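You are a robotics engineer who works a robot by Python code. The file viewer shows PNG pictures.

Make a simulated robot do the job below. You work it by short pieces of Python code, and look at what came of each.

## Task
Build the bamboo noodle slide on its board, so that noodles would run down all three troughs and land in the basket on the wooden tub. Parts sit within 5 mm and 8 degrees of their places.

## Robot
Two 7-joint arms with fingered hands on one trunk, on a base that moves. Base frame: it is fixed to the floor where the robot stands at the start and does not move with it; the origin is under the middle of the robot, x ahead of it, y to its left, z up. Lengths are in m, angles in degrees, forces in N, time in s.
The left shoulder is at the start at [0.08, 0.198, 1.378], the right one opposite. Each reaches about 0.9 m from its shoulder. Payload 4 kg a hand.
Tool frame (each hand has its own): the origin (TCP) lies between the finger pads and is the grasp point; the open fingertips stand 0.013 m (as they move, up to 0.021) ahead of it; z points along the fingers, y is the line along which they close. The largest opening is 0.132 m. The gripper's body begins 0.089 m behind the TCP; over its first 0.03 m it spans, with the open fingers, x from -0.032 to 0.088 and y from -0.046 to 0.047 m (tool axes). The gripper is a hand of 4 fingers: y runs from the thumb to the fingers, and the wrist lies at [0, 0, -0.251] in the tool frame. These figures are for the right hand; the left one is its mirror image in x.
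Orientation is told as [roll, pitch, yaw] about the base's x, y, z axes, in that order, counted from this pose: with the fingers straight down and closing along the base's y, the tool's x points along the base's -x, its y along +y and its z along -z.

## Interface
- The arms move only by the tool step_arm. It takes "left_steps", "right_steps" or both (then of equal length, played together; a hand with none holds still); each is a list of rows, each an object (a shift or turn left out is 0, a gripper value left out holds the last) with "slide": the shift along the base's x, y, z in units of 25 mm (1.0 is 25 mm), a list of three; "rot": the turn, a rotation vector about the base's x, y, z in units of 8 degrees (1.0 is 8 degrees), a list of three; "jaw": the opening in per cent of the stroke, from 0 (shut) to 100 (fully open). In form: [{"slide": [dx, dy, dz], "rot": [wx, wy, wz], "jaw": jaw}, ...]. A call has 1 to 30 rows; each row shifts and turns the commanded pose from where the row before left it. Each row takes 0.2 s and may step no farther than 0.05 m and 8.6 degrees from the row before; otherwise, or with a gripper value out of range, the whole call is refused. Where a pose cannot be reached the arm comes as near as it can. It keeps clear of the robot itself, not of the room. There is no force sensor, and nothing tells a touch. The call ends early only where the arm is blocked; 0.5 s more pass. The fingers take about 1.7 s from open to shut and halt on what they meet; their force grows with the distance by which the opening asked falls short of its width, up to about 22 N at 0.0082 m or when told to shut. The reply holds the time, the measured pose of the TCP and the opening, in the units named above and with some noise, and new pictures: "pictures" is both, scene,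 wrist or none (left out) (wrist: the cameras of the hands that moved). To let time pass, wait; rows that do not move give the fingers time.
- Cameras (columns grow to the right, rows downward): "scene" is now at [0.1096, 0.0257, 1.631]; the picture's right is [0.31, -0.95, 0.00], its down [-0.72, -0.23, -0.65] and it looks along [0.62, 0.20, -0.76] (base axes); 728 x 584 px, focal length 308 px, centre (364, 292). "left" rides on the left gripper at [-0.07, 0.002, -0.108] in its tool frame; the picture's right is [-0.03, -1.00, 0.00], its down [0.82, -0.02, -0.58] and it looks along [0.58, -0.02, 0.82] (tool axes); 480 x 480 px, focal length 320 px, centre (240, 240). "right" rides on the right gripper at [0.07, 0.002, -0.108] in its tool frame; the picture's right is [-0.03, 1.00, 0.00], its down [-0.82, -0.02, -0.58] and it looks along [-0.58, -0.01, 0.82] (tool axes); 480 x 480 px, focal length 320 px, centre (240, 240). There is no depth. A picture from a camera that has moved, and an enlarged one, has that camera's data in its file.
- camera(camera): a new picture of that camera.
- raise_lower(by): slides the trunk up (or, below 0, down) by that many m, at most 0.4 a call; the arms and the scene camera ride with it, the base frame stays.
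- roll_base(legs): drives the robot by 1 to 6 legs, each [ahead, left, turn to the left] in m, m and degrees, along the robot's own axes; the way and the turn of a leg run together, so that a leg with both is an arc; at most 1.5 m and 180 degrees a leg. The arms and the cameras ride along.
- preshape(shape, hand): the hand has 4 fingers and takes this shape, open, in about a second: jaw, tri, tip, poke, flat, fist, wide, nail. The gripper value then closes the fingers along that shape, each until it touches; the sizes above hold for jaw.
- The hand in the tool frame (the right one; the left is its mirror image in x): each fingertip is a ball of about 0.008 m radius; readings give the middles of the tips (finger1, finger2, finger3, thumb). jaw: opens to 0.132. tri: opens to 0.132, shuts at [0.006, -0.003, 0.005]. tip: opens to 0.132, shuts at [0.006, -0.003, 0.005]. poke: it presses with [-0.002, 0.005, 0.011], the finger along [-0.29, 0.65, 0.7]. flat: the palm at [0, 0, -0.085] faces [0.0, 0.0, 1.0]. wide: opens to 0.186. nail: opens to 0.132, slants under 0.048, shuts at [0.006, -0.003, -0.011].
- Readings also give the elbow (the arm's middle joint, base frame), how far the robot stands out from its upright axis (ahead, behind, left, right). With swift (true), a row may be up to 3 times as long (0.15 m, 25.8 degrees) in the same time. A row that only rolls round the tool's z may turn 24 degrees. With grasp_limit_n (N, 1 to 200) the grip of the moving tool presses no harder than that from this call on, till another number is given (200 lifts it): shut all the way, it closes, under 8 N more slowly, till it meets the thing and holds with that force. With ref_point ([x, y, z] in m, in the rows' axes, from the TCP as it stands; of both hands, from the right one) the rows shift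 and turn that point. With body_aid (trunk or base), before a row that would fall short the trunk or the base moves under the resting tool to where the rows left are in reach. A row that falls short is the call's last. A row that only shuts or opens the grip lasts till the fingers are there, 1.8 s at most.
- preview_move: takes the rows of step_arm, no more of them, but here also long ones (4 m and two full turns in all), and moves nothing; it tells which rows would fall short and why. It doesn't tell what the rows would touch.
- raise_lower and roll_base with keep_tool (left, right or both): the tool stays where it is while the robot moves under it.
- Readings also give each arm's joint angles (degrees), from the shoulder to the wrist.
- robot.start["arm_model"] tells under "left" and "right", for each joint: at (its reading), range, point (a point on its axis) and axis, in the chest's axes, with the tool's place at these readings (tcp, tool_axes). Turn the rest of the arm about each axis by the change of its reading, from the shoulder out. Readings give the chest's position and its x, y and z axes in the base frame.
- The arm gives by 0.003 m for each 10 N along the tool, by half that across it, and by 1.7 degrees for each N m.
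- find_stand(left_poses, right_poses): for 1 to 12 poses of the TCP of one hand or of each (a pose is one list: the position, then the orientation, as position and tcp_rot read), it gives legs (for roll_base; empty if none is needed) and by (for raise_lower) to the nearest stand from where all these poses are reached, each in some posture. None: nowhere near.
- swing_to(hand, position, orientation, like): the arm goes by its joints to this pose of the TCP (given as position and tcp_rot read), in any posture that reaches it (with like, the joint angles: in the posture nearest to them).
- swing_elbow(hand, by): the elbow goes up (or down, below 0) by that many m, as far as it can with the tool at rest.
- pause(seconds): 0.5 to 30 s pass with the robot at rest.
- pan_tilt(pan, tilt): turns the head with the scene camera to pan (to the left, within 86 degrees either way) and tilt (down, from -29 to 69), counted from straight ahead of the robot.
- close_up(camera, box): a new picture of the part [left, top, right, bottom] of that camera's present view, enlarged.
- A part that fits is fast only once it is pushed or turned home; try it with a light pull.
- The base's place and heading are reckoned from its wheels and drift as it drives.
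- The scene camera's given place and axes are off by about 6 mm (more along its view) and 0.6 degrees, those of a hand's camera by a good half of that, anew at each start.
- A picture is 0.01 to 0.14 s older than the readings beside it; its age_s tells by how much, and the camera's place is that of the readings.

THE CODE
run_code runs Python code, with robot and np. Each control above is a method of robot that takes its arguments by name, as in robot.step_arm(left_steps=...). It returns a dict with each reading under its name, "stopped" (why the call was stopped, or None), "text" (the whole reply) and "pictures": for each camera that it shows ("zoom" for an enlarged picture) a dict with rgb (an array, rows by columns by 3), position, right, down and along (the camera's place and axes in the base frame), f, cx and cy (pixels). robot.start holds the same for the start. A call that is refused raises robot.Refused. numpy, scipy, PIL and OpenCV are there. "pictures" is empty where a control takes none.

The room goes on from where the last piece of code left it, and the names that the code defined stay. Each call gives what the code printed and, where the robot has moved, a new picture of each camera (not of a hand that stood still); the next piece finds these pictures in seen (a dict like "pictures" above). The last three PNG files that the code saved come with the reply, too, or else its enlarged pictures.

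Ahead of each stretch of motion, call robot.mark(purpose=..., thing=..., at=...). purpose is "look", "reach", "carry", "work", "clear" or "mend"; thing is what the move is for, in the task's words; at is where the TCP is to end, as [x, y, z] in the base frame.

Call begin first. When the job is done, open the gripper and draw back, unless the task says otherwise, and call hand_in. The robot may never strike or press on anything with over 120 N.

Request:
begin()

```text
The code runs in /workdir/runs/start0.
time_s: 0.0
left_position: [0.3903, 0.2417, 0.9866]
left_tcp_rot: [-0.1, 0.0, 0.0]
left_finger_gap: 0.1318
left_shape: jaw
left_fingertips: [[-0.0173, 0.0746, 0.0046], [0.0174, 0.0741, 0.0051], [0.0182, -0.0734, 0.005], [-0.0172, -0.0747, 0.0047]]
left_joint angles: [8.1, -37.3, 73.0, 82.1, 107.2, 162.4, -170.9]
left_elbow: [0.1058, 0.2016, 1.1317]
right_position: [0.3877, -0.029, 0.988]
right_tcp_rot: [0.0, -0.1, 0.0]
right_finger_gap: 0.132
right_shape: jaw
right_fingertips: [[0.0177, 0.0736, 0.0053], [-0.0177, 0.0741, 0.005], [-0.0188, -0.0744, 0.0047], [0.017, -0.0732, 0.0055]]
right_joint angles: [-28.8, -27.0, 69.1, 75.9, 106.2, 163.5, 45.0]
right_elbow: [0.1326, -0.1653, 1.1281]
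trunk travel left (down, up): [-0.787, 0.053]
robot x, y, heading: [0.0066, 0.0033, -0.0]
stands out: [0.485, 0.275, 0.325, 0.312]
chest position: [0.0018, 0.0006, 1.3775]
chest axes: [[1.0, 0.0, -0.0013], [0.0, 1.0, -0.0004], [0.0013, 0.0004, 1.0]]
head pan, tilt: [17.9, 49.2]
at 0 s; pictures: scene, right, left
```

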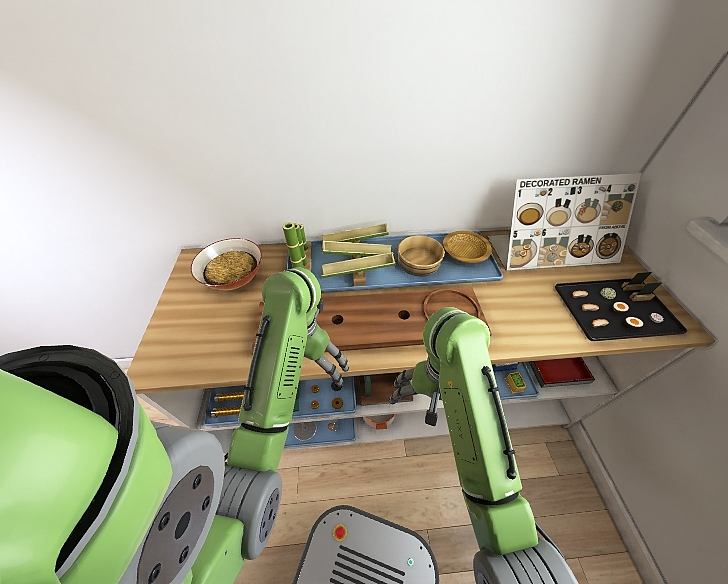

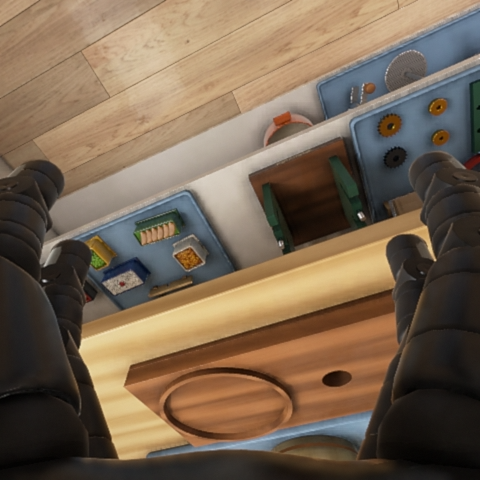

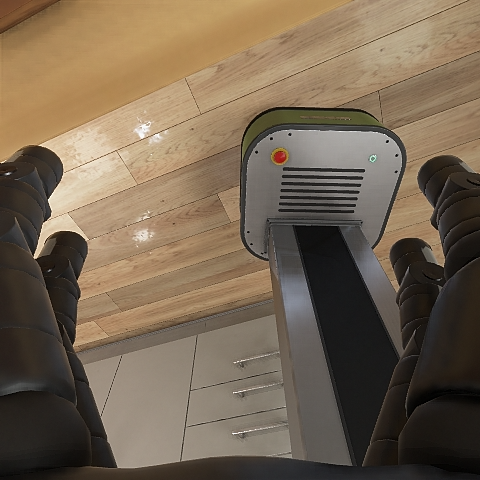

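```python
import numpy as np
from PIL import Image
print(robot.start.keys())
s=robot.start['pictures']['scene']
print({k:v for k,v in s.items() if k!='rgb'})
r=robot.close_up(camera='scene', box=[270,205,410,315])
print(r['text'])
z1=r['pictures']['zoom']
print({k:v for k,v in z1.items() if k!='rgb'}, z1['rgb'].shape)
Image.fromarray(z1['rgb']).save('z1.png')
r=robot.close_up(camera='scene', box=[380,215,520,350])
z2=r['pictures']['zoom']
Image.fromarray(z2['rgb']).save('z2.png')
r=robot.close_up(camera='scene', box=[250,200,520,400])
z3=r['pictures']['zoom']
Image.fromarray(z3['rgb']).save('z3.png')
print(robot.start['arm_model'])
```

```text
dict_keys(['stopped', 'text', 'time_s', 'left_position', 'left_tcp_rot', 'left_finger_gap', 'left_shape', 'left_fingertips', 'left_joint angles', 'left_elbow', 'right_position', 'right_tcp_rot', 'right_finger_gap', 'right_shape', 'right_fingertips', 'right_joint angles', 'right_elbow', 'trunk travel left (down, up)', 'robot x, y, heading', 'stands out', 'chest position', 'chest axes', 'head pan, tilt', 'pictures', 'arm_model'])
{'position': array([0.1096, 0.0257, 1.631 ]), 'right': array([ 0.3068, -0.9518,  0.    ]), 'down': array([-0.7217, -0.2327, -0.6519]), 'along': array([ 0.6204,  0.2   , -0.7583]), 'f': 308.2, 'cx': 364.0, 'cy': 292.0, 'age_s': 0.053}
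5.20 times; it has an f, cx and cy of its own
{'position': array([0.1096, 0.0257, 1.631 ]), 'right': array([ 0.3068, -0.9518,  0.    ]), 'down': array([-0.7217, -0.2327, -0.6519]), 'along': array([ 0.6204,  0.2   , -0.7583]), 'f': 1602.7, 'cx': 488.8, 'cy': 458.4, 'age_s': 0.053} (584, 728, 3)
{'left': {'at': [8.08, -37.35, 73.0, 82.08, 107.18, 162.44, -170.9], 'range': [[-107.0, 107.0], [-66.0, 124.0], [-26.0, 95.0], [2.0, 147.0], [-164.0, 164.0], [-164.0, 164.0], [-172.0, 172.0]], 'point': [[0.0781, 0.1969, 0.1004], [0.0783, 0.197, 0.0003], [-0.0224, 0.1827, -0.1333], [0.1036, 0.2006, -0.2486], [0.2058, 0.2151, -0.2349], [0.3875, 0.2409, -0.1382], [0.3876, 0.2409, -0.2082]], 'axis': [[-0.0013, -0.0004, 1.0], [0.1406, -0.9901, -0.0002], [0.1406, -0.9901, -0.0002], [0.1406, -0.9901, -0.0002], [-0.8758, -0.1242, -0.4665], [-0.856, 0.1367, 0.4985], [-0.002, -0.0003, 1.0]], 'slides': [False, False, False, False, False, False, False], 'tcp': [0.388, 0.241, -0.3895], 'tool_axes': [[-1.0, -0.0001, -0.002], [-0.0001, 1.0, 0.0003], [0.002, 0.0003, -1.0]]}, 'right': {'at': [-28.8, -26.99, 69.07, 75.9, 106.16, 163.5, 44.97], 'range': [[-107.0, 107.0], [-66.0, 124.0], [-26.0, 95.0], [2.0, 147.0], [-164.0, 164.0], [-164.0, 164.0], [-172.0, 172.0]], 'point': [[0.0781, -0.1981, 0.1002], [0.0783, -0.1981, 0.0002], [0.0117, -0.2348, -0.1496], [0.1338, -0.1676, -0.2499], [0.2242, -0.1179, -0.2358], [0.3846, -0.0297, -0.1382], [0.3848, -0.0297, -0.2082]], 'axis': [[0.0013, 0.0004, -1.0], [0.4817, -0.8763, 0.0002], [0.4817, -0.8763, 0.0002], [0.4817, -0.8763, 0.0002], [0.7733, 0.4253, 0.4703], [0.6135, 0.6121, -0.4989], [0.0017, 0.0004, -1.0]], 'slides': [False, False, False, False, False, False, False], 'tcp': [0.3851, -0.0296, -0.3896], 'tool_axes': [[-1.0, 0.0001, -0.0017], [0.0001, 1.0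, 0.0004], [0.0017, 0.0004, -1.0]]}}
at 0 s; pictures: z1.png, z2.png, z3.png
```

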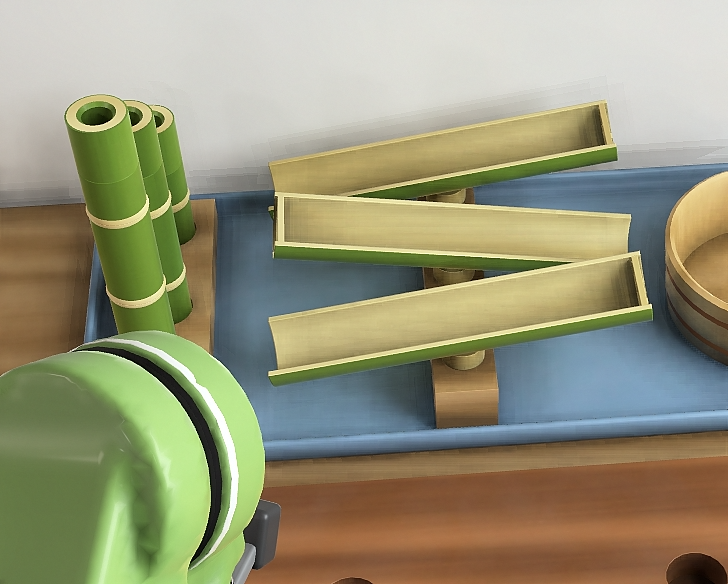

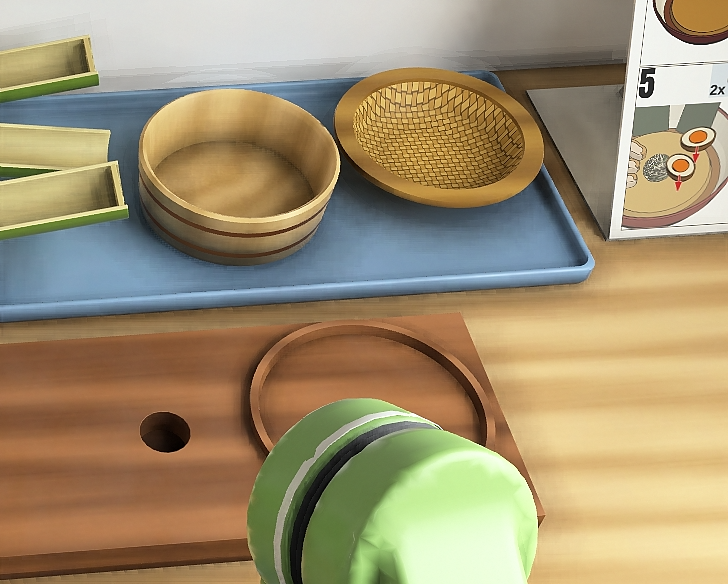

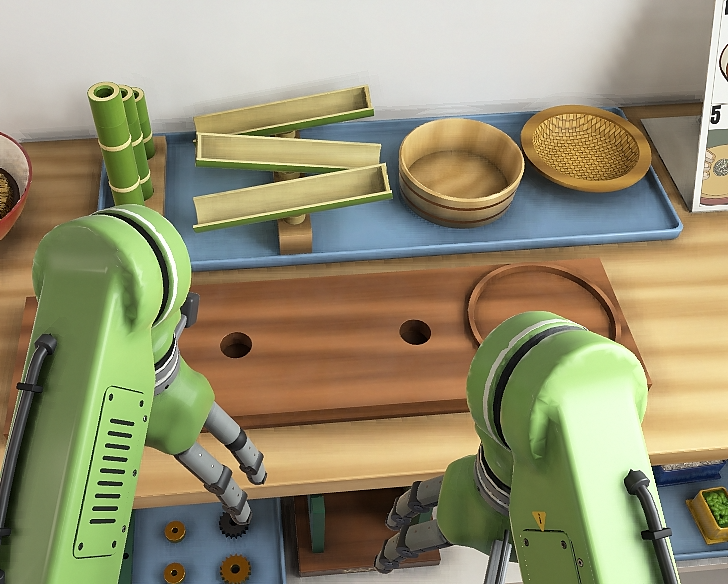

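```python
import cv2
def ray(p,u,v):
    d=p['along']+p['right']*(u-p['cx'])/p['f']+p['down']*(v-p['cy'])/p['f']
    return np.array(p['position'],float), d/np.linalg.norm(d)
def onz(p,u,v,z):
    o,d=ray(p,u,v); return o+d*(z-o[2])/d[2]
def proj(p,X):
    X=np.asarray(X,float)-p['position']
    return np.stack([p['cx']+p['f']*(X@p['right'])/(X@p['along']), p['cy']+p['f']*(X@p['down'])/(X@p['along'])],-1)
def tri(*obs):
    A=np.zeros((3,3));b=np.zeros(3);rs=[]
    for p,u,v in obs:
        o,d=ray(p,u,v);M=np.eye(3)-np.outer(d,d);A+=M;b+=M@o;rs.append((o,M))
    X=np.linalg.solve(A,b)
    return X,[float(np.linalg.norm(M@(X-o))) for o,M in rs]
def zoom(cam,box,name=None):
    z=robot.close_up(camera=cam,box=[int(b) for b in box])['pictures']['zoom']
    if name: Image.fromarray(z['rgb']).save(name)
    return z
np.set_printoptions(precision=4,suppress=True)
S0=s; R0=robot.start['pictures']['right']
zr1=zoom('right',[110,260,410,480],'zr1.png')
z4=zoom('scene',[275,210,345,280],'z4.png')
z5=zoom('scene',[315,210,405,295],'z5.png')
for z in (zr1,z4,z5): print({k:v for k,v in z.items() if k!='rgb'},z['rgb'].shape)
```

```text
{'position': array([ 0.3196, -0.0263,  1.0938]), 'right': array([ 0.0275,  0.9996, -0.0007]), 'down': array([ 0.817 , -0.0221,  0.5763]), 'along': array([ 0.576 , -0.0164, -0.8173]), 'f': 511.6, 'cx': 208.0, 'cy': 96.0, 'age_s': 0.054} (480, 480, 3)
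{'position': array([0.1096, 0.0257, 1.631 ]), 'right': array([ 0.3068, -0.9518,  0.    ]), 'down': array([-0.7217, -0.2327, -0.6519]), 'along': array([ 0.6204,  0.2   , -0.7583]), 'f': 2571.3, 'cx': 814.5, 'cy': 684.1, 'age_s': 0.053} (584, 728, 3)
{'position': array([0.1096, 0.0257, 1.631 ]), 'right': array([ 0.3068, -0.9518,  0.    ]), 'down': array([-0.7217, -0.2327, -0.6519]), 'along': array([ 0.6204,  0.2   , -0.7583]), 'f': 2117.5, 'cx': 391.5, 'cy': 563.4, 'age_s': 0.053} (584, 728, 3)
at 0 s; pictures: zr1.png, z4.png, z5.png
```

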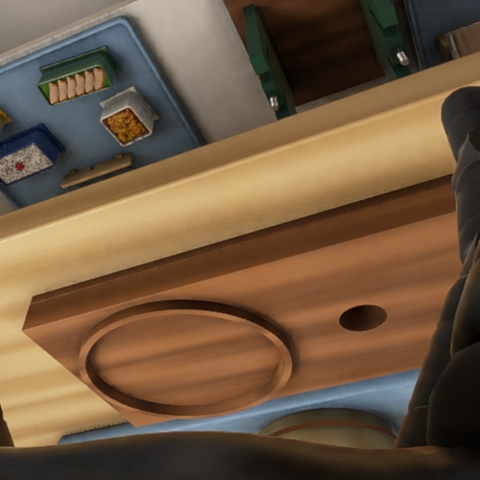

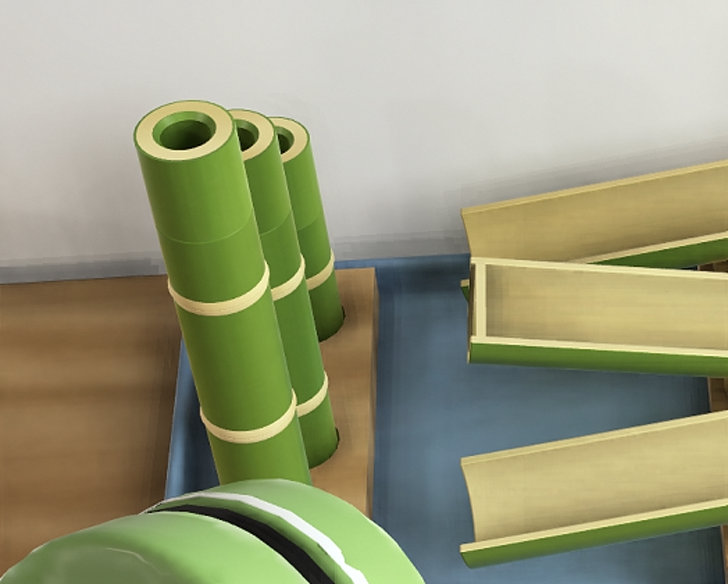

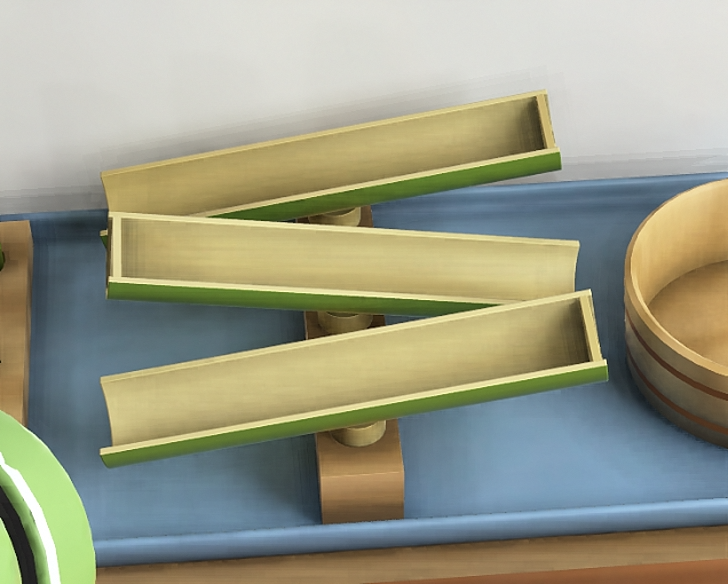

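```python
H3,e=tri((z2,165,431.5),(zr1,363,318));print(H3,e)
C,e=tri((z2,544,517),(zr1,23,328));print(C,e)
zb=H3[2]
print('board back right',onz(z2,461,313,zb))
print('hole2',onz(z3,236,344.5,zb),'hole3',onz(z3,415,332,zb))
print('board back left',onz(z3,26,297,zb))
print('corner bottom',onz(zr1,32,297,zb-0.02),onz(zr1,32,297,zb-0.025),onz(zr1,32,297,zb-0.03))
for u in (140,190): print(onz(z2,u,431.5,zb))
for uv in [(128,371),(128,390),(716,342),(181,248),(560,229)]: print(uv,onz(s,*uv,zb-0.025))
```

```text
[0.6778 0.0803 0.8768] [0.000991157944706409, 0.0009911579447064106]
[ 0.6844 -0.1762  0.8777] [0.0011493249676005975, 0.0011493249676003618]
board back right [ 0.8544 -0.1066  0.8768]
hole2 [0.5989 0.2668 0.8768] hole3 [0.6768 0.0813 0.8768]
board back left [0.5872 0.5241 0.8768]
corner bottom [ 0.6757 -0.1743  0.8568] [ 0.6832 -0.1775  0.8518] [ 0.6907 -0.1806  0.8468]
[0.6719 0.0979 0.8768]
[0.6826 0.0645 0.8768]
(128, 371) [0.2784 0.7575 0.8518]
(128, 390) [0.2355 0.7155 0.8518]
(716, 342) [ 0.8795 -0.8083  0.8518]
(181, 248) [0.7436 0.9608 0.8518]
(560, 229) [ 1.3101 -0.4203  0.8518]
at 0 s; pictures: none, as the robot has not moved
```

```python
th=np.radians(22.6)
U=np.array([np.cos(th),np.sin(th),0]);V=np.array([-np.sin(th),np.cos(th),0]);Z=np.array([0,0,1.])
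def T(X): return np.array([X@U,X@V,X[2]])
def B(u,v,z): return u*U+v*V+z*Z
print('hole3',T(H3),'hole2',T(onz(z3,236,344.5,zb)),'corner',T(C),'back right',T(onz(z2,461,313,zb)),'back left',T(onz(z3,26,297,zb)))
for uv in [(128,390),(716,342),(181,248),(560,229)]: print('counter',uv,T(onz(s,*uv,0.852)))
print('counter edge in right cam',T(onz(zr1,0,240,0.852)),T(onz(zr1,440,92,0.852)))
L0=robot.start['pictures']['left']
X,e=tri((s,340,532),(L0,279,156));print('estop',X,e)
print('base front',onz(s,365,511,X[2]-0.02),onz(s,330,507,X[2]-0.02),onz(L0,320,108,0.05))
print('floor line',T(onz(s,400,440,0)),T(onz(s,560,425,0)))
X,e=tri((s,338,403),(R0,389,125));print('gear',T(X),e)
print('tray',[T(onz(z2,*uv,0.867)) for uv in [(593,266),(495,72),(0,306)]])
print('rack trough front',T(onz(z5,322,523,0.857)),T(onz(z5,404,518,0.857)))
for z in (0.88,0.89):
  print(z,'post rack',T(onz(z4,376,267,z)),T(onz(z4,345,317,z)),T(onz(z4,339,440,z)))
for z in (0.95,1.0,1.05,1.1):
  print(z,[T(onz(z4,*uv,z)) for uv in [(184,130),(232,135),(272,140)]])
for z in (0.90,0.92,0.94):
  print(z,'tub',T(onz(z2,239,155,z)),'basket',T(onz(z2,439,135,z)))
```

```text
hole3 [ 0.6566 -0.1863  0.8768] hole2 [0.6555 0.0162 0.8768] corner [ 0.5642 -0.4256  0.8777] back right [ 0.7479 -0.4268  0.8768] back left [0.7435 0.2582 0.8768]
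counter (128, 390) [0.4923 0.5699 0.852 ]
counter (716, 342) [ 0.5012 -1.0839  0.852 ]
counter (181, 248) [1.0555 0.6011 0.852 ]
counter (560, 229) [ 1.0478 -0.8912  0.852 ]
counter edge in right cam [ 0.495  -0.4061  0.852 ] [ 0.4924 -0.0942  0.852 ]
estop [0.1465 0.128  0.2537] [0.0013456541225105347, 0.0013456541225105843]
base front [0.2338 0.0618 0.2337] [0.2053 0.19   0.2337] [ 0.2267 -0.0106  0.05  ]
floor line [ 0.5329 -0.2318  0.    ] [ 0.5362 -1.0548  0.    ]
gear [0.5637 0.0441 0.4589] [0.0010433600191414052, 0.0010433600191414845]
tray [array([ 0.796 , -0.5514,  0.867 ]), array([ 1.0396, -0.5539,  0.867 ]), array([ 0.7924, -0.081 ,  0.867 ])]
rack trough front [ 0.803  -0.0415  0.857 ] [ 0.8029 -0.0818  0.857 ]
0.88 post rack [1.016  0.1036 0.88  ] [0.9833 0.1163 0.88  ] [0.9054 0.116  0.88  ]
0.89 post rack [1.0039 0.102  0.89  ] [0.9716 0.1145 0.89  ] [0.8948 0.1142 0.89  ]
0.95 [array([1.0289, 0.1769, 0.95  ]), array([1.0237, 0.1561, 0.95  ]), array([1.0188, 0.1389, 0.95  ])]
1.0 [array([0.9615, 0.1625, 1.    ]), array([0.9567, 0.1433, 1.    ]), array([0.9522, 0.1273, 1.    ])]
1.05 [array([0.8941, 0.1482, 1.05  ]), array([0.8897, 0.1305, 1.05  ]), array([0.8855, 0.1158, 1.05  ])]
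1.1 [array([0.8267, 0.1338, 1.1   ]), array([0.8227, 0.1177, 1.1   ]), array([0.8189, 0.1042, 1.1   ])]
0.9 tub [ 0.9118 -0.2871  0.9   ] basket [ 0.9225 -0.4573  0.9   ]
0.92 tub [ 0.8899 -0.2798  0.92  ] basket [ 0.9003 -0.4453  0.92  ]
0.94 tub [ 0.868  -0.2724  0.94  ] basket [ 0.8781 -0.4333  0.94  ]
at 0 s; pictures: none, as the robot has not moved
```

```python
from scipy.spatial.transform import Rotation as Rot
from scipy.optimize import least_squares
AM=robot.start['arm_model']
def fk(hand,q):
    m=AM[hand];R=np.eye(3);t=np.zeros(3);pts=[]
    for i in range(7):
        a=np.array(m['axis'][i]);a=a/np.linalg.norm(a);p=np.array(m['point'][i])
        pts.append(R@p+t)
        Ri=Rot.from_rotvec(a*np.radians(q[i]-m['at'][i])).as_matrix()
        t=R@(p-Ri@p)+t;R=R@Ri
    return R@np.array(m['tcp'])+t,R@np.array(m['tool_axes']).T,np.array(pts)
R0T=np.diag([-1.,1,-1])
def Rz(a): return Rot.from_euler('z',a,degrees=True).as_matrix()
def ik(hand,P,R,q0,w=1e-4):
    rg=np.array(AM[hand]['range'])
    def f(q):
        p,r,_=fk(hand,q)
        return np.r_[(p-P),0.2*Rot.from_matrix(r@R.T).as_rotvec(),w*np.radians(q-q0)]
    sol=least_squares(f,np.clip(q0,rg[:,0]+1.01,rg[:,1]-1.01),bounds=(rg[:,0]+1,rg[:,1]-1))
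    return sol.x,np.linalg.norm(sol.fun[:6])
# planar reach map for straight-down tool: horizontal distance vs TCP height below the chest
m=AM['left'];q0=np.array([0,-37,73,82,107,162,-20.])
for dz in (-0.22,-0.26,-0.30,-0.35,-0.40,-0.45,-0.50,-0.55):
    ok=[]
    for d in np.arange(0.25,0.68,0.02):
        q,e=ik('left',np.array([0.078+d,0.197,dz]),Rz(-150)@R0T,q0)
        if e<5e-4: ok.append(d)
    print(dz,np.round([min(ok),max(ok)],2) if ok else None)
for yaw in (0,-45,-90,-135,-180,-225,-270):
    q,e=ik('left',np.array([0.078+0.5,0.197,-0.35]),Rz(yaw)@R0T,np.array([0,-10,50,60,107,150,-170-yaw]));print('L',yaw,q.round(0),round(e,4))
for yaw in (-180,-90,0,90,135):
    q,e=ik('right',np.array([0.078+0.5,-0.197,-0.35]),Rz(yaw)@R0T,np.array([0,-10,50,60,107,150,45-yaw]));print('R',yaw,q.round(0),round(e,4))
```

```text
-0.22 [0.49 0.63]
-0.26 [0.47 0.63]
-0.3 [0.43 0.63]
-0.35 [0.25 0.63]
-0.4 [0.25 0.63]
-0.45 [0.25 0.61]
-0.5 [0.25 0.59]
-0.55 [0.25 0.57]
L 0 [  -0.   15.   49.   53.  111.  159. -159.] 0.0
L -45 [  -1.    6.   90.    3.  139.  119. -171.] 0.0159
L -90 [ -12.   -4.   94.    3.  134.   96. -171.] 0.127
L -135 [  0.  17.  45.  56. 107. 163.  62.] 0.0
L -180 [  0.  15.  49.  53. 111. 159.  21.] 0.0
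L -225 [  0.  11.  63.  38. 122. 145. -13.] 0.0
L -270 [ -0.   9.  73.  25. 129. 136. -51.] 0.0
R -180 [  3.  16.  45.  57. 106. 163. 171.] 0.0834
R -90 [ -0.  13.  54.  47. 115. 153. 116.] 0.0
R 0 [ -0.  13.  55.  47. 116. 153.  26.] 0.0
R 90 [ -0.  13.  55.  47. 116. 153. -64.] 0.0
R 135 [  -0.   13.   55.   47.  116.  153. -109.] 0.0
at 0 s; pictures: none, as the robot has not moved
```

```python
z6=zoom('scene',[280,380,480,560],'z6.png')
z7=zoom('scene',[338,232,384,290],'z7.png')
zl1=zoom('left',[220,80,430,290],'zl1.png')
def onu(p,uu,vv,u):
    o,d=ray(p,uu,vv); return o+d*(u-o@U)/(d@U)
def onv(p,uu,vv,v):
    o,d=ray(p,uu,vv); return o+d*(v-o@V)/(d@V)
print('rack top front',T(onu(z5,319,474,0.803)),T(onu(z5,403,470,0.803)))
for z in (0.882,0.887):
    print('collar',T(onz(z5,358,436,z)),T(onz(z5,345,323,z)),T(onz(z5,337,218,z)),'rack back',T(onz(z5,371,206,z)))
```

```text
rack top front [ 0.803  -0.0409  0.8921] [ 0.803  -0.0812  0.8914]
collar [ 0.8364 -0.0619  0.882 ] [ 0.918  -0.0611  0.882 ] [ 1.0014 -0.0624  0.882 ] rack back [ 1.0099 -0.0816  0.882 ]
collar [ 0.8316 -0.0616  0.887 ] [ 0.9126 -0.0608  0.887 ] [ 0.9955 -0.0621  0.887 ] rack back [ 1.0039 -0.0811  0.887 ]
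at 0 s; pictures: z6.png, z7.png, zl1.png
```

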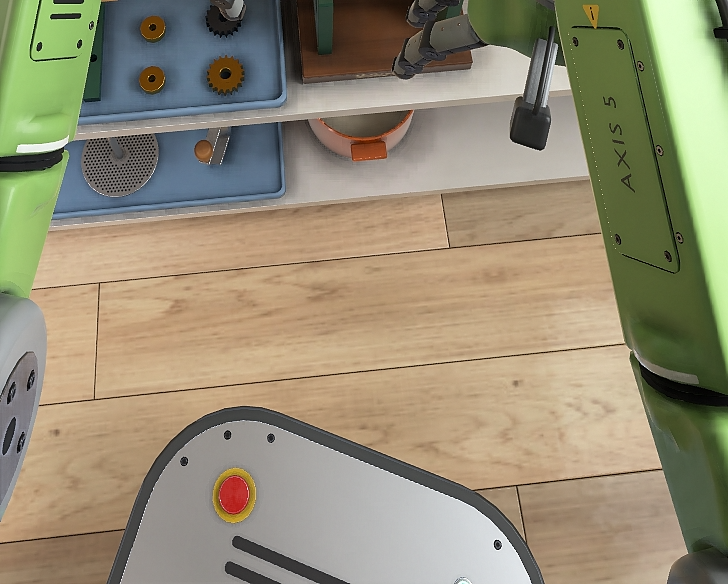

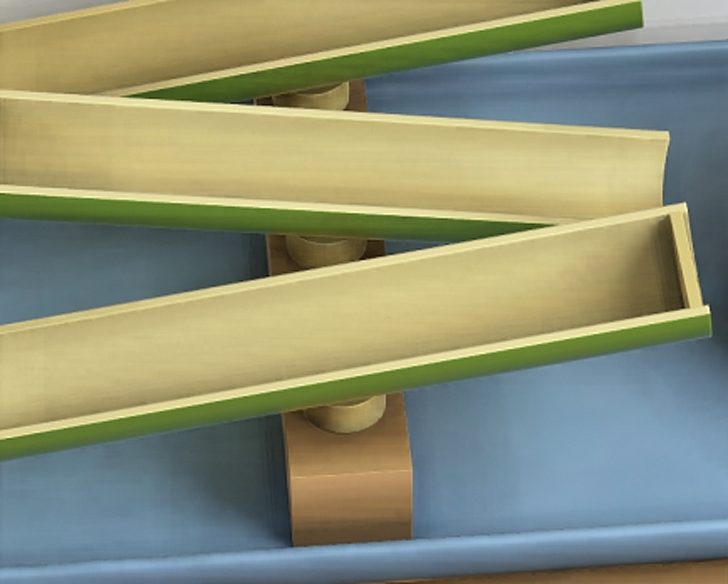

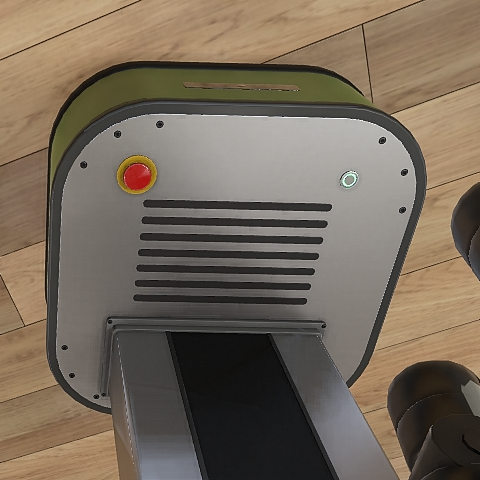

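```python
for uv in [(110,575),(150,470),(190,422),(245,406),(300,420),(400,460),(475,492),(515,530),(538,575)]:
    print(uv,onz(z6,*uv,0.24))
print('shelf edges')
for zz in (0.0,0.05,0.1): print(zz,T(onz(z6,400,195,zz)),T(onz(z6,100,220,zz)))
for zz in (0.42,0.44): print(zz,T(onz(z6,400,104,zz)),T(onz(z6,100,133,zz)))
zr2=zoom('right',[200,50,420,270],'zr2.png')
# troughs: corners of rim, assuming symmetric about the peg's line
for nm,uc,pts in [('near',0.824,[(101,378),(100,450),(590,291),(607,361)]),('mid',0.902,[(578,241),None,(110,212),(108,277)]),('far',0.982,[(102,172),(101,231),(547,90),(560,148)])]:
    for hw in (0.022,):
        print(nm,[T(onu(z5,*p,uc+(hw if i%2==0 else -hw))) for i,p in enumerate(pts) if p])
```

```text
(110, 575) [0.0436 0.2283 0.24  ]
(150, 470) [0.1379 0.2242 0.24  ]
(190, 422) [0.1921 0.1986 0.24  ]
(245, 406) [0.2255 0.1441 0.24  ]
(300, 420) [0.2324 0.0798 0.24  ]
(400, 460) [ 0.2318 -0.0382  0.24  ]
(475, 492) [ 0.2297 -0.1238  0.24  ]
(515, 530) [ 0.2111 -0.1715  0.24  ]
(538, 575) [ 0.182  -0.2013  0.24  ]
shelf edges
0.0 [ 0.5361 -0.1879  0.    ] [0.5385 0.2653 0.    ]
0.05 [ 0.5231 -0.1827  0.05  ] [0.5254 0.2566 0.05  ]
0.1 [ 0.51   -0.1775  0.1   ] [0.5123 0.2479 0.1   ]
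0.42 [ 0.5274 -0.1584  0.42  ] [0.5231 0.1974 0.42  ]
0.44 [ 0.5205 -0.1561  0.44  ] [0.5163 0.1939 0.44  ]
near [array([0.846 , 0.0599, 0.9222]), array([0.802 , 0.0605, 0.9185]), array([ 0.846 , -0.1728,  0.9604]), array([ 0.802 , -0.1745,  0.957 ])]
mid [array([ 0.924 , -0.1805,  0.9236]), array([0.924 , 0.0523, 0.9586]), array([0.88  , 0.0534, 0.9555])]
far [array([1.004 , 0.0607, 0.9196]), array([0.96  , 0.0613, 0.9167]), array([ 1.004 , -0.1733,  0.9578]), array([ 0.96  , -0.1743,  0.9547])]
at 0 s; pictures: zr2.png
```

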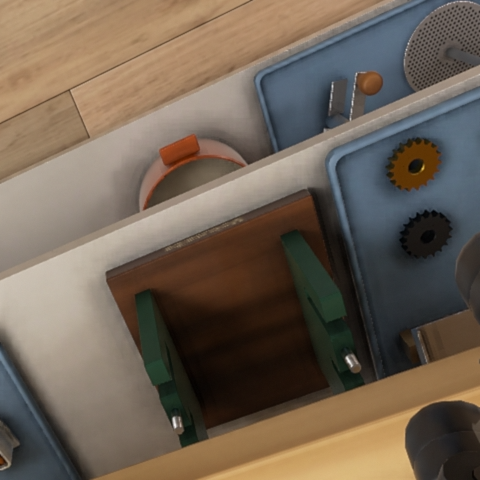

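```python
X,e=tri((z6,283,104),(zr2,329,156));print('mid tray corner',T(X),e)
X,e=tri((z6,283,194),(zr2,257,76));print('low tray corner',T(X),e)
X,e=tri((z6,302,82),(zr2,308,190));print('wood corner',T(X),e)
for zz in (0.42,0.44): print(zz,T(onz(zr2,100,236,zz)),T(onz(zr2,400,113,zz)))
for zz in (0.0,0.04,0.08): print(zz,T(onz(zr2,100,135,zz)),T(onz(zr2,350,25,zz)))
ub,vb,hd=0.260,-0.078,18.6
def chk(hand,u,v,z,yaw,chest,tilt=0,q7=None):
    Pb=B(ub,vb,0)+Rz(hd)@np.array([-0.004,0,chest]);P=Rz(-hd)@(B(u,v,z)-Pb)
    R=Rz(-hd)@Rot.from_rotvec(-V*np.radians(tilt)).as_matrix()@Rz(22.6+yaw)@R0T
    best=None
    for j7 in (-120,0,120):
        sh=np.array([0.078,0.197 if hand=='left' else -0.197]);a=np.degrees(np.arctan2(P[1]-sh[1],P[0]-sh[0]))
        q,e=ik(hand,P,R,np.array([a if hand=='left' else -a,10,50,50,110,150,j7]))
        if best is None or e<best[1]-1e-5: best=(q,e)
    q,e=best;pts=fk(hand,q)[2]
    print(hand,(u,v,z),yaw,chest,'err %.4f'%e,q.round(0),'elbow',T(Rz(hd)@pts[3]+Pb).round(2))
chk('left',0.818,0.132,1.055,180,1.43);chk('left',0.818,0.132,1.095,180,1.43);chk('left',0.656,0.217,1.085,180,1.43)
chk('left',0.898,0.132,1.0,180,1.43);chk('left',0.656,0.016,1.03,180,1.43)
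chk('left',0.979,0.132,0.945,180,1.30);chk('left',0.656,-0.186,0.97,180,1.30)
chk('right',0.885,-0.279,0.895,90,1.30);chk('right',0.90,-0.445,0.89,90,1.30);chk('right',0.656,-0.335,0.96,90,1.30)
chk('left',0.98,-0.061,0.93,90,1.30,8);chk('left',0.656,-0.186,1.06,270,1.36,-8)
chk('right',0.902,-0.061,0.93,90,1.36,8);chk('right',0.656,0.016,1.12,90,1.43,8)
chk('right',0.824,-0.061,0.93,90,1.43,0);chk('right',0.656,0.217,1.185,-90,1.43,0)
```

```text
mid tray corner [ 0.5308 -0.0189  0.4443] [0.0004175809684508847, 0.0004175809684508481]
low tray corner [ 0.528  -0.0111  0.0854] [0.001091467093600518, 0.0010914670936004731]
wood corner [ 0.5556 -0.0431  0.4403] [0.00020578622303246867, 0.0002057862230323834]
0.42 [ 0.5239 -0.2409  0.42  ] [0.5293 0.0531 0.42  ]
0.44 [ 0.5168 -0.2381  0.44  ] [0.522  0.0471 0.44  ]
0.0 [ 0.5293 -0.2368  0.    ] [0.5378 0.1348 0.    ]
0.04 [ 0.5204 -0.2335  0.04  ] [0.5285 0.1245 0.04  ]
0.08 [ 0.5114 -0.2302  0.08  ] [0.5193 0.1142 0.08  ]
left (0.818, 0.132, 1.055) 180 1.43 err 0.0000 [  6.   9.  45.  64. 107. 163.  14.] elbow [0.53 0.12 1.2 ]
left (0.818, 0.132, 1.095) 180 1.43 err 0.0000 [  6.   5.  64.  49. 107. 163.  14.] elbow [0.53 0.12 1.24]
left (0.656, 0.217, 1.085) 180 1.43 err 0.0000 [ 23. -42.  92.  68. 107. 163.  -2.] elbow [0.38 0.13 1.23]
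left (0.898, 0.132, 1.0) 180 1.43 err 0.0000 [  6.  34.  17.  53. 132. 131.  40.] elbow [0.59 0.12 1.21]
left (0.656, 0.016, 1.03) 180 1.43 err 0.0000 [-14. -32.  67.  83. 107. 163.  34.] elbow [0.38 0.1  1.17]
left (0.979, 0.132, 0.945) 180 1.3 err 0.0000 [  6.  68.  -0.  28. 141. 117.  49.] elbow [0.67 0.12 1.21]
left (0.656, -0.186, 0.97) 180 1.3 err 0.0000 [-40.  -9.  79.  48. 107. 163.  61.] elbow [0.45 0.01 1.11]
right (0.885, -0.279, 0.895) 90 1.3 err 0.0000 [ -4.  36.  22.  46. 132. 131. -48.] elbow [ 0.58 -0.28  1.11]
right (0.9, -0.445, 0.89) 90 1.3 err 0.0000 [ 12.  51.  12.  33. 140. 118. -55.] elbow [ 0.6  -0.36  1.15]
right (0.656, -0.335, 0.96) 90 1.3 err 0.0000 [  5. -38.  93.  63. 107. 163. -83.] elbow [ 0.37 -0.29  1.1 ]
left (0.98, -0.061, 0.93) 90 1.3 err 0.0000 [-12.  61.   5.  30. 144. 107. -18.] elbow [0.65 0.03 1.18]
left (0.656, -0.186, 1.06) 270 1.36 err 0.0000 [-37.  -3.  93.  22. 113. 163. 150.] elbow [0.47 0.01 1.23]
right (0.902, -0.061, 0.93) 90 1.36 err 0.0000 [-26.  46.  13.  37. 143. 107. -12.] elbow [ 0.58 -0.18  1.19]
right (0.656, 0.016, 1.12) 90 1.43 err 0.0000 [-49.  -7.  73.  57. 100. 163. -32.] elbow [ 0.43 -0.18  1.23]
right (0.824, -0.061, 0.93) 90 1.43 err 0.0000 [-28.  33.  16.  42. 143. 112. -13.] elbow [ 0.54 -0.18  1.21]
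right (0.656, 0.217, 1.185) -90 1.43 err 0.0000 [-60.  58.  15.  45. 107. 163. 163.] elbow [ 0.5  -0.02  1.33]
at 0 s; pictures: none, as the robot has not moved
```

```python
tgt=B(0.257,-0.078,0);d=tgt-np.array([0.0066,0.0033,0]);t=18.6
leg=Rz(-t/2)@d/np.sinc(np.radians(t/2)/np.pi)
print(leg)
robot.mark(purpose='reach',thing='tall bamboo post',at=[float(x) for x in B(0.818,0.132,1.055)])
r=robot.raise_lower(by=0.05)
r=robot.roll_base(legs=[[float(leg[0]),float(leg[1]),t]])
print(r['text'])
```

```text
[ 0.2622 -0.0191  0.    ]
time_s: 7.6
left_position: [0.543, 0.3682, 1.0367]
left_tcp_rot: [-0.1, 0.1, 17.5]
left_finger_gap: 0.1318
left_shape: jaw
left_fingertips: [[-0.0173, 0.0746, 0.0046], [0.0174, 0.0741, 0.0051], [0.0182, -0.0734, 0.005], [-0.0172, -0.0747, 0.0047]]
left_joint angles: [8.1, -38.1, 74.6, 81.1, 107.3, 162.3, -170.8]
left_elbow: [0.2848, 0.2422, 1.1819]
right_position: [0.623, 0.1097, 1.037]
right_tcp_rot: [0.0, 0.1, 17.6]
right_finger_gap: 0.132
right_shape: jaw
right_fingertips: [[0.0177, 0.0736, 0.0053], [-0.0177, 0.0741, 0.005], [-0.0188, -0.0744, 0.0047], [0.017, -0.0732, 0.0055]]
right_joint angles: [-28.8, -27.6, 70.6, 74.9, 106.0, 163.6, 44.9]
right_elbow: [0.4244, -0.0992, 1.1792]
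trunk travel left (down, up): [-0.834, 0.006]
robot x, y, heading: [0.2475, 0.0219, 17.7]
stands out: [0.485, 0.275, 0.325, 0.312]
chest position: [0.2462, 0.0204, 1.4253]
chest axes: [[0.9531, 0.3026, -0.0013], [-0.3026, 0.9531, -0.0004], [0.0011, 0.0008, 1.0]]
head pan, tilt: [17.9, 49.2]
stopped in leg 1: the robot was blocked (the scanner: something stands in the base's way); the commanded pose is now the measured one
at 8 s; pictures: scene, right, left
```

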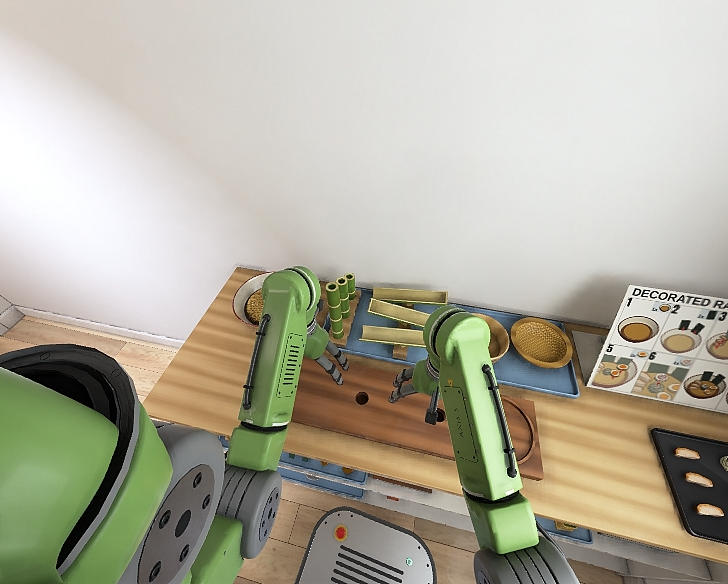

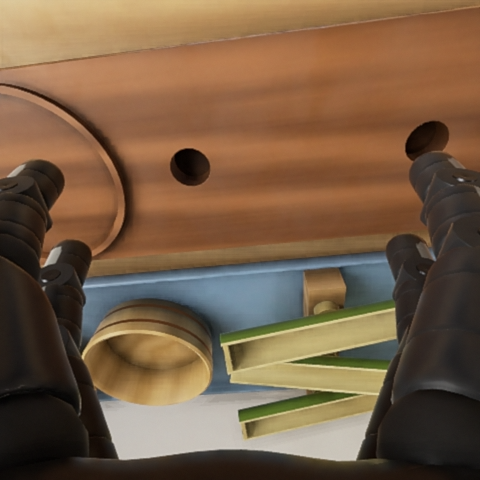

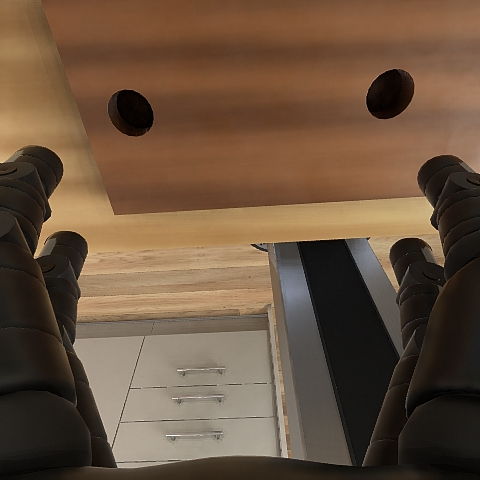

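```python
S1=seen['scene'];R1=seen['right'];L1=seen['left']
a1=zoom('scene',[312,266,392,346],'a1.png')
a2=zoom('scene',[352,278,462,370],'a2.png')
a3=zoom('scene',[470,300,590,400],'a3.png')
for z in (a1,a2,a3): print({k:v for k,v in z.items() if k!='rgb'},z['rgb'].shape)
```

```text
{'position': array([0.3412, 0.0773, 1.6783]), 'right': array([ 0.5804, -0.8143,  0.    ]), 'down': array([-0.6175, -0.4402, -0.6518]), 'along': array([ 0.5308,  0.3783, -0.7584]), 'f': 2249.9, 'cx': 451.6, 'cy': 189.8, 'age_s': 0.029} (584, 728, 3)
{'position': array([0.3412, 0.0773, 1.6783]), 'right': array([ 0.5804, -0.8143,  0.    ]), 'down': array([-0.6175, -0.4402, -0.6518]), 'along': array([ 0.5308,  0.3783, -0.7584]), 'f': 1956.4, 'cx': 91.0, 'cy': 88.9, 'age_s': 0.029} (584, 728, 3)
{'position': array([0.3412, 0.0773, 1.6783]), 'right': array([ 0.5804, -0.8143,  0.    ]), 'down': array([-0.6175, -0.4402, -0.6518]), 'along': array([ 0.5308,  0.3783, -0.7584]), 'f': 1799.9, 'cx': -605.4, 'cy': -46.7, 'age_s': 0.029} (584, 728, 3)
at 8 s; pictures: a1.png, a2.png, a3.png
```

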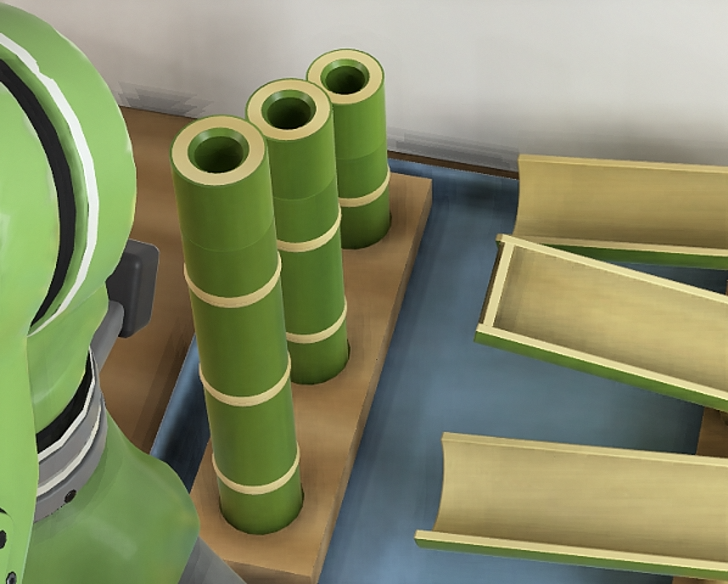

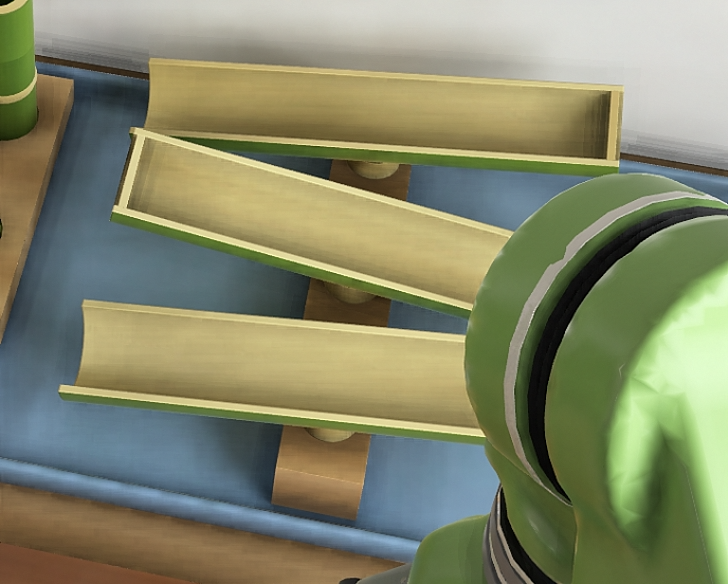

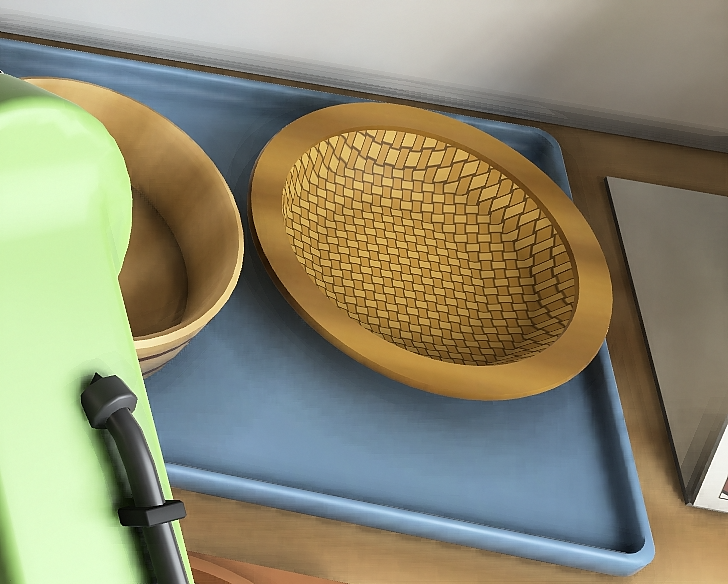

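```python
b1=zoom('right',[70,270,250,450],'b1.png')
b2=zoom('right',[210,255,405,450],'b2.png')
b3=zoom('left',[90,70,175,155],'b3.png')
b4=zoom('left',[350,52,435,137])
b5=zoom('right',[150,127,230,207])
b6=zoom('right',[385,100,465,180])
a4=zoom('scene',[340,378,450,430])
a5=zoom('scene',[440,380,560,490])
```

```text
at 8 s; pictures: b1.png, b2.png, b3.png
```

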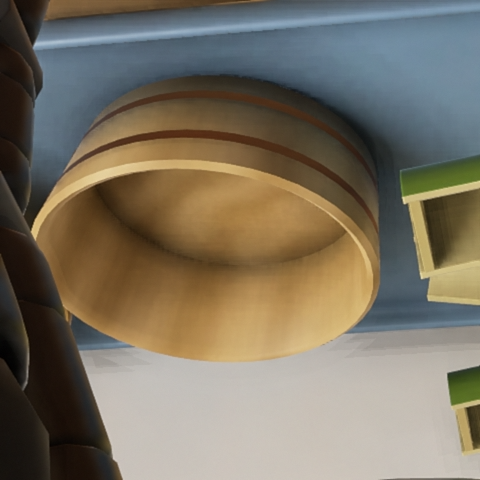

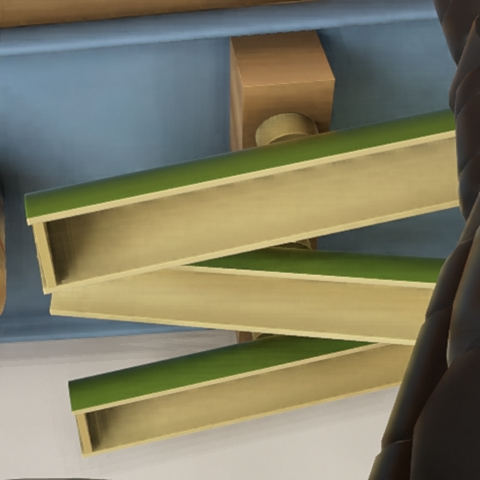

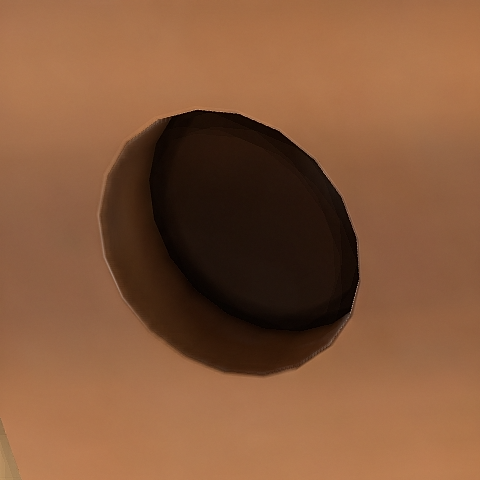

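```python
Image.fromarray(np.hstack([b4['rgb'],b5['rgb'],b6['rgb']])).save('h.png')
Image.fromarray(a4['rgb']).save('a4.png');Image.fromarray(a5['rgb']).save('a5.png')
print(T(onz(L1,131,112,0.877)),T(onz(L1,390,94,0.877)),T(onz(R1,190,167,0.877)),T(onz(R1,427,141,0.877)),T(onz(S1,362,397.5,0.877)))
```

```text
[0.6533 0.2173 0.877 ] [0.6541 0.0129 0.877 ] [ 0.6535 -0.186   0.877 ] [0.6529 0.0178 0.877 ] [0.6557 0.0167 0.877 ]
at 8 s; pictures: h.png, a4.png, a5.png
```

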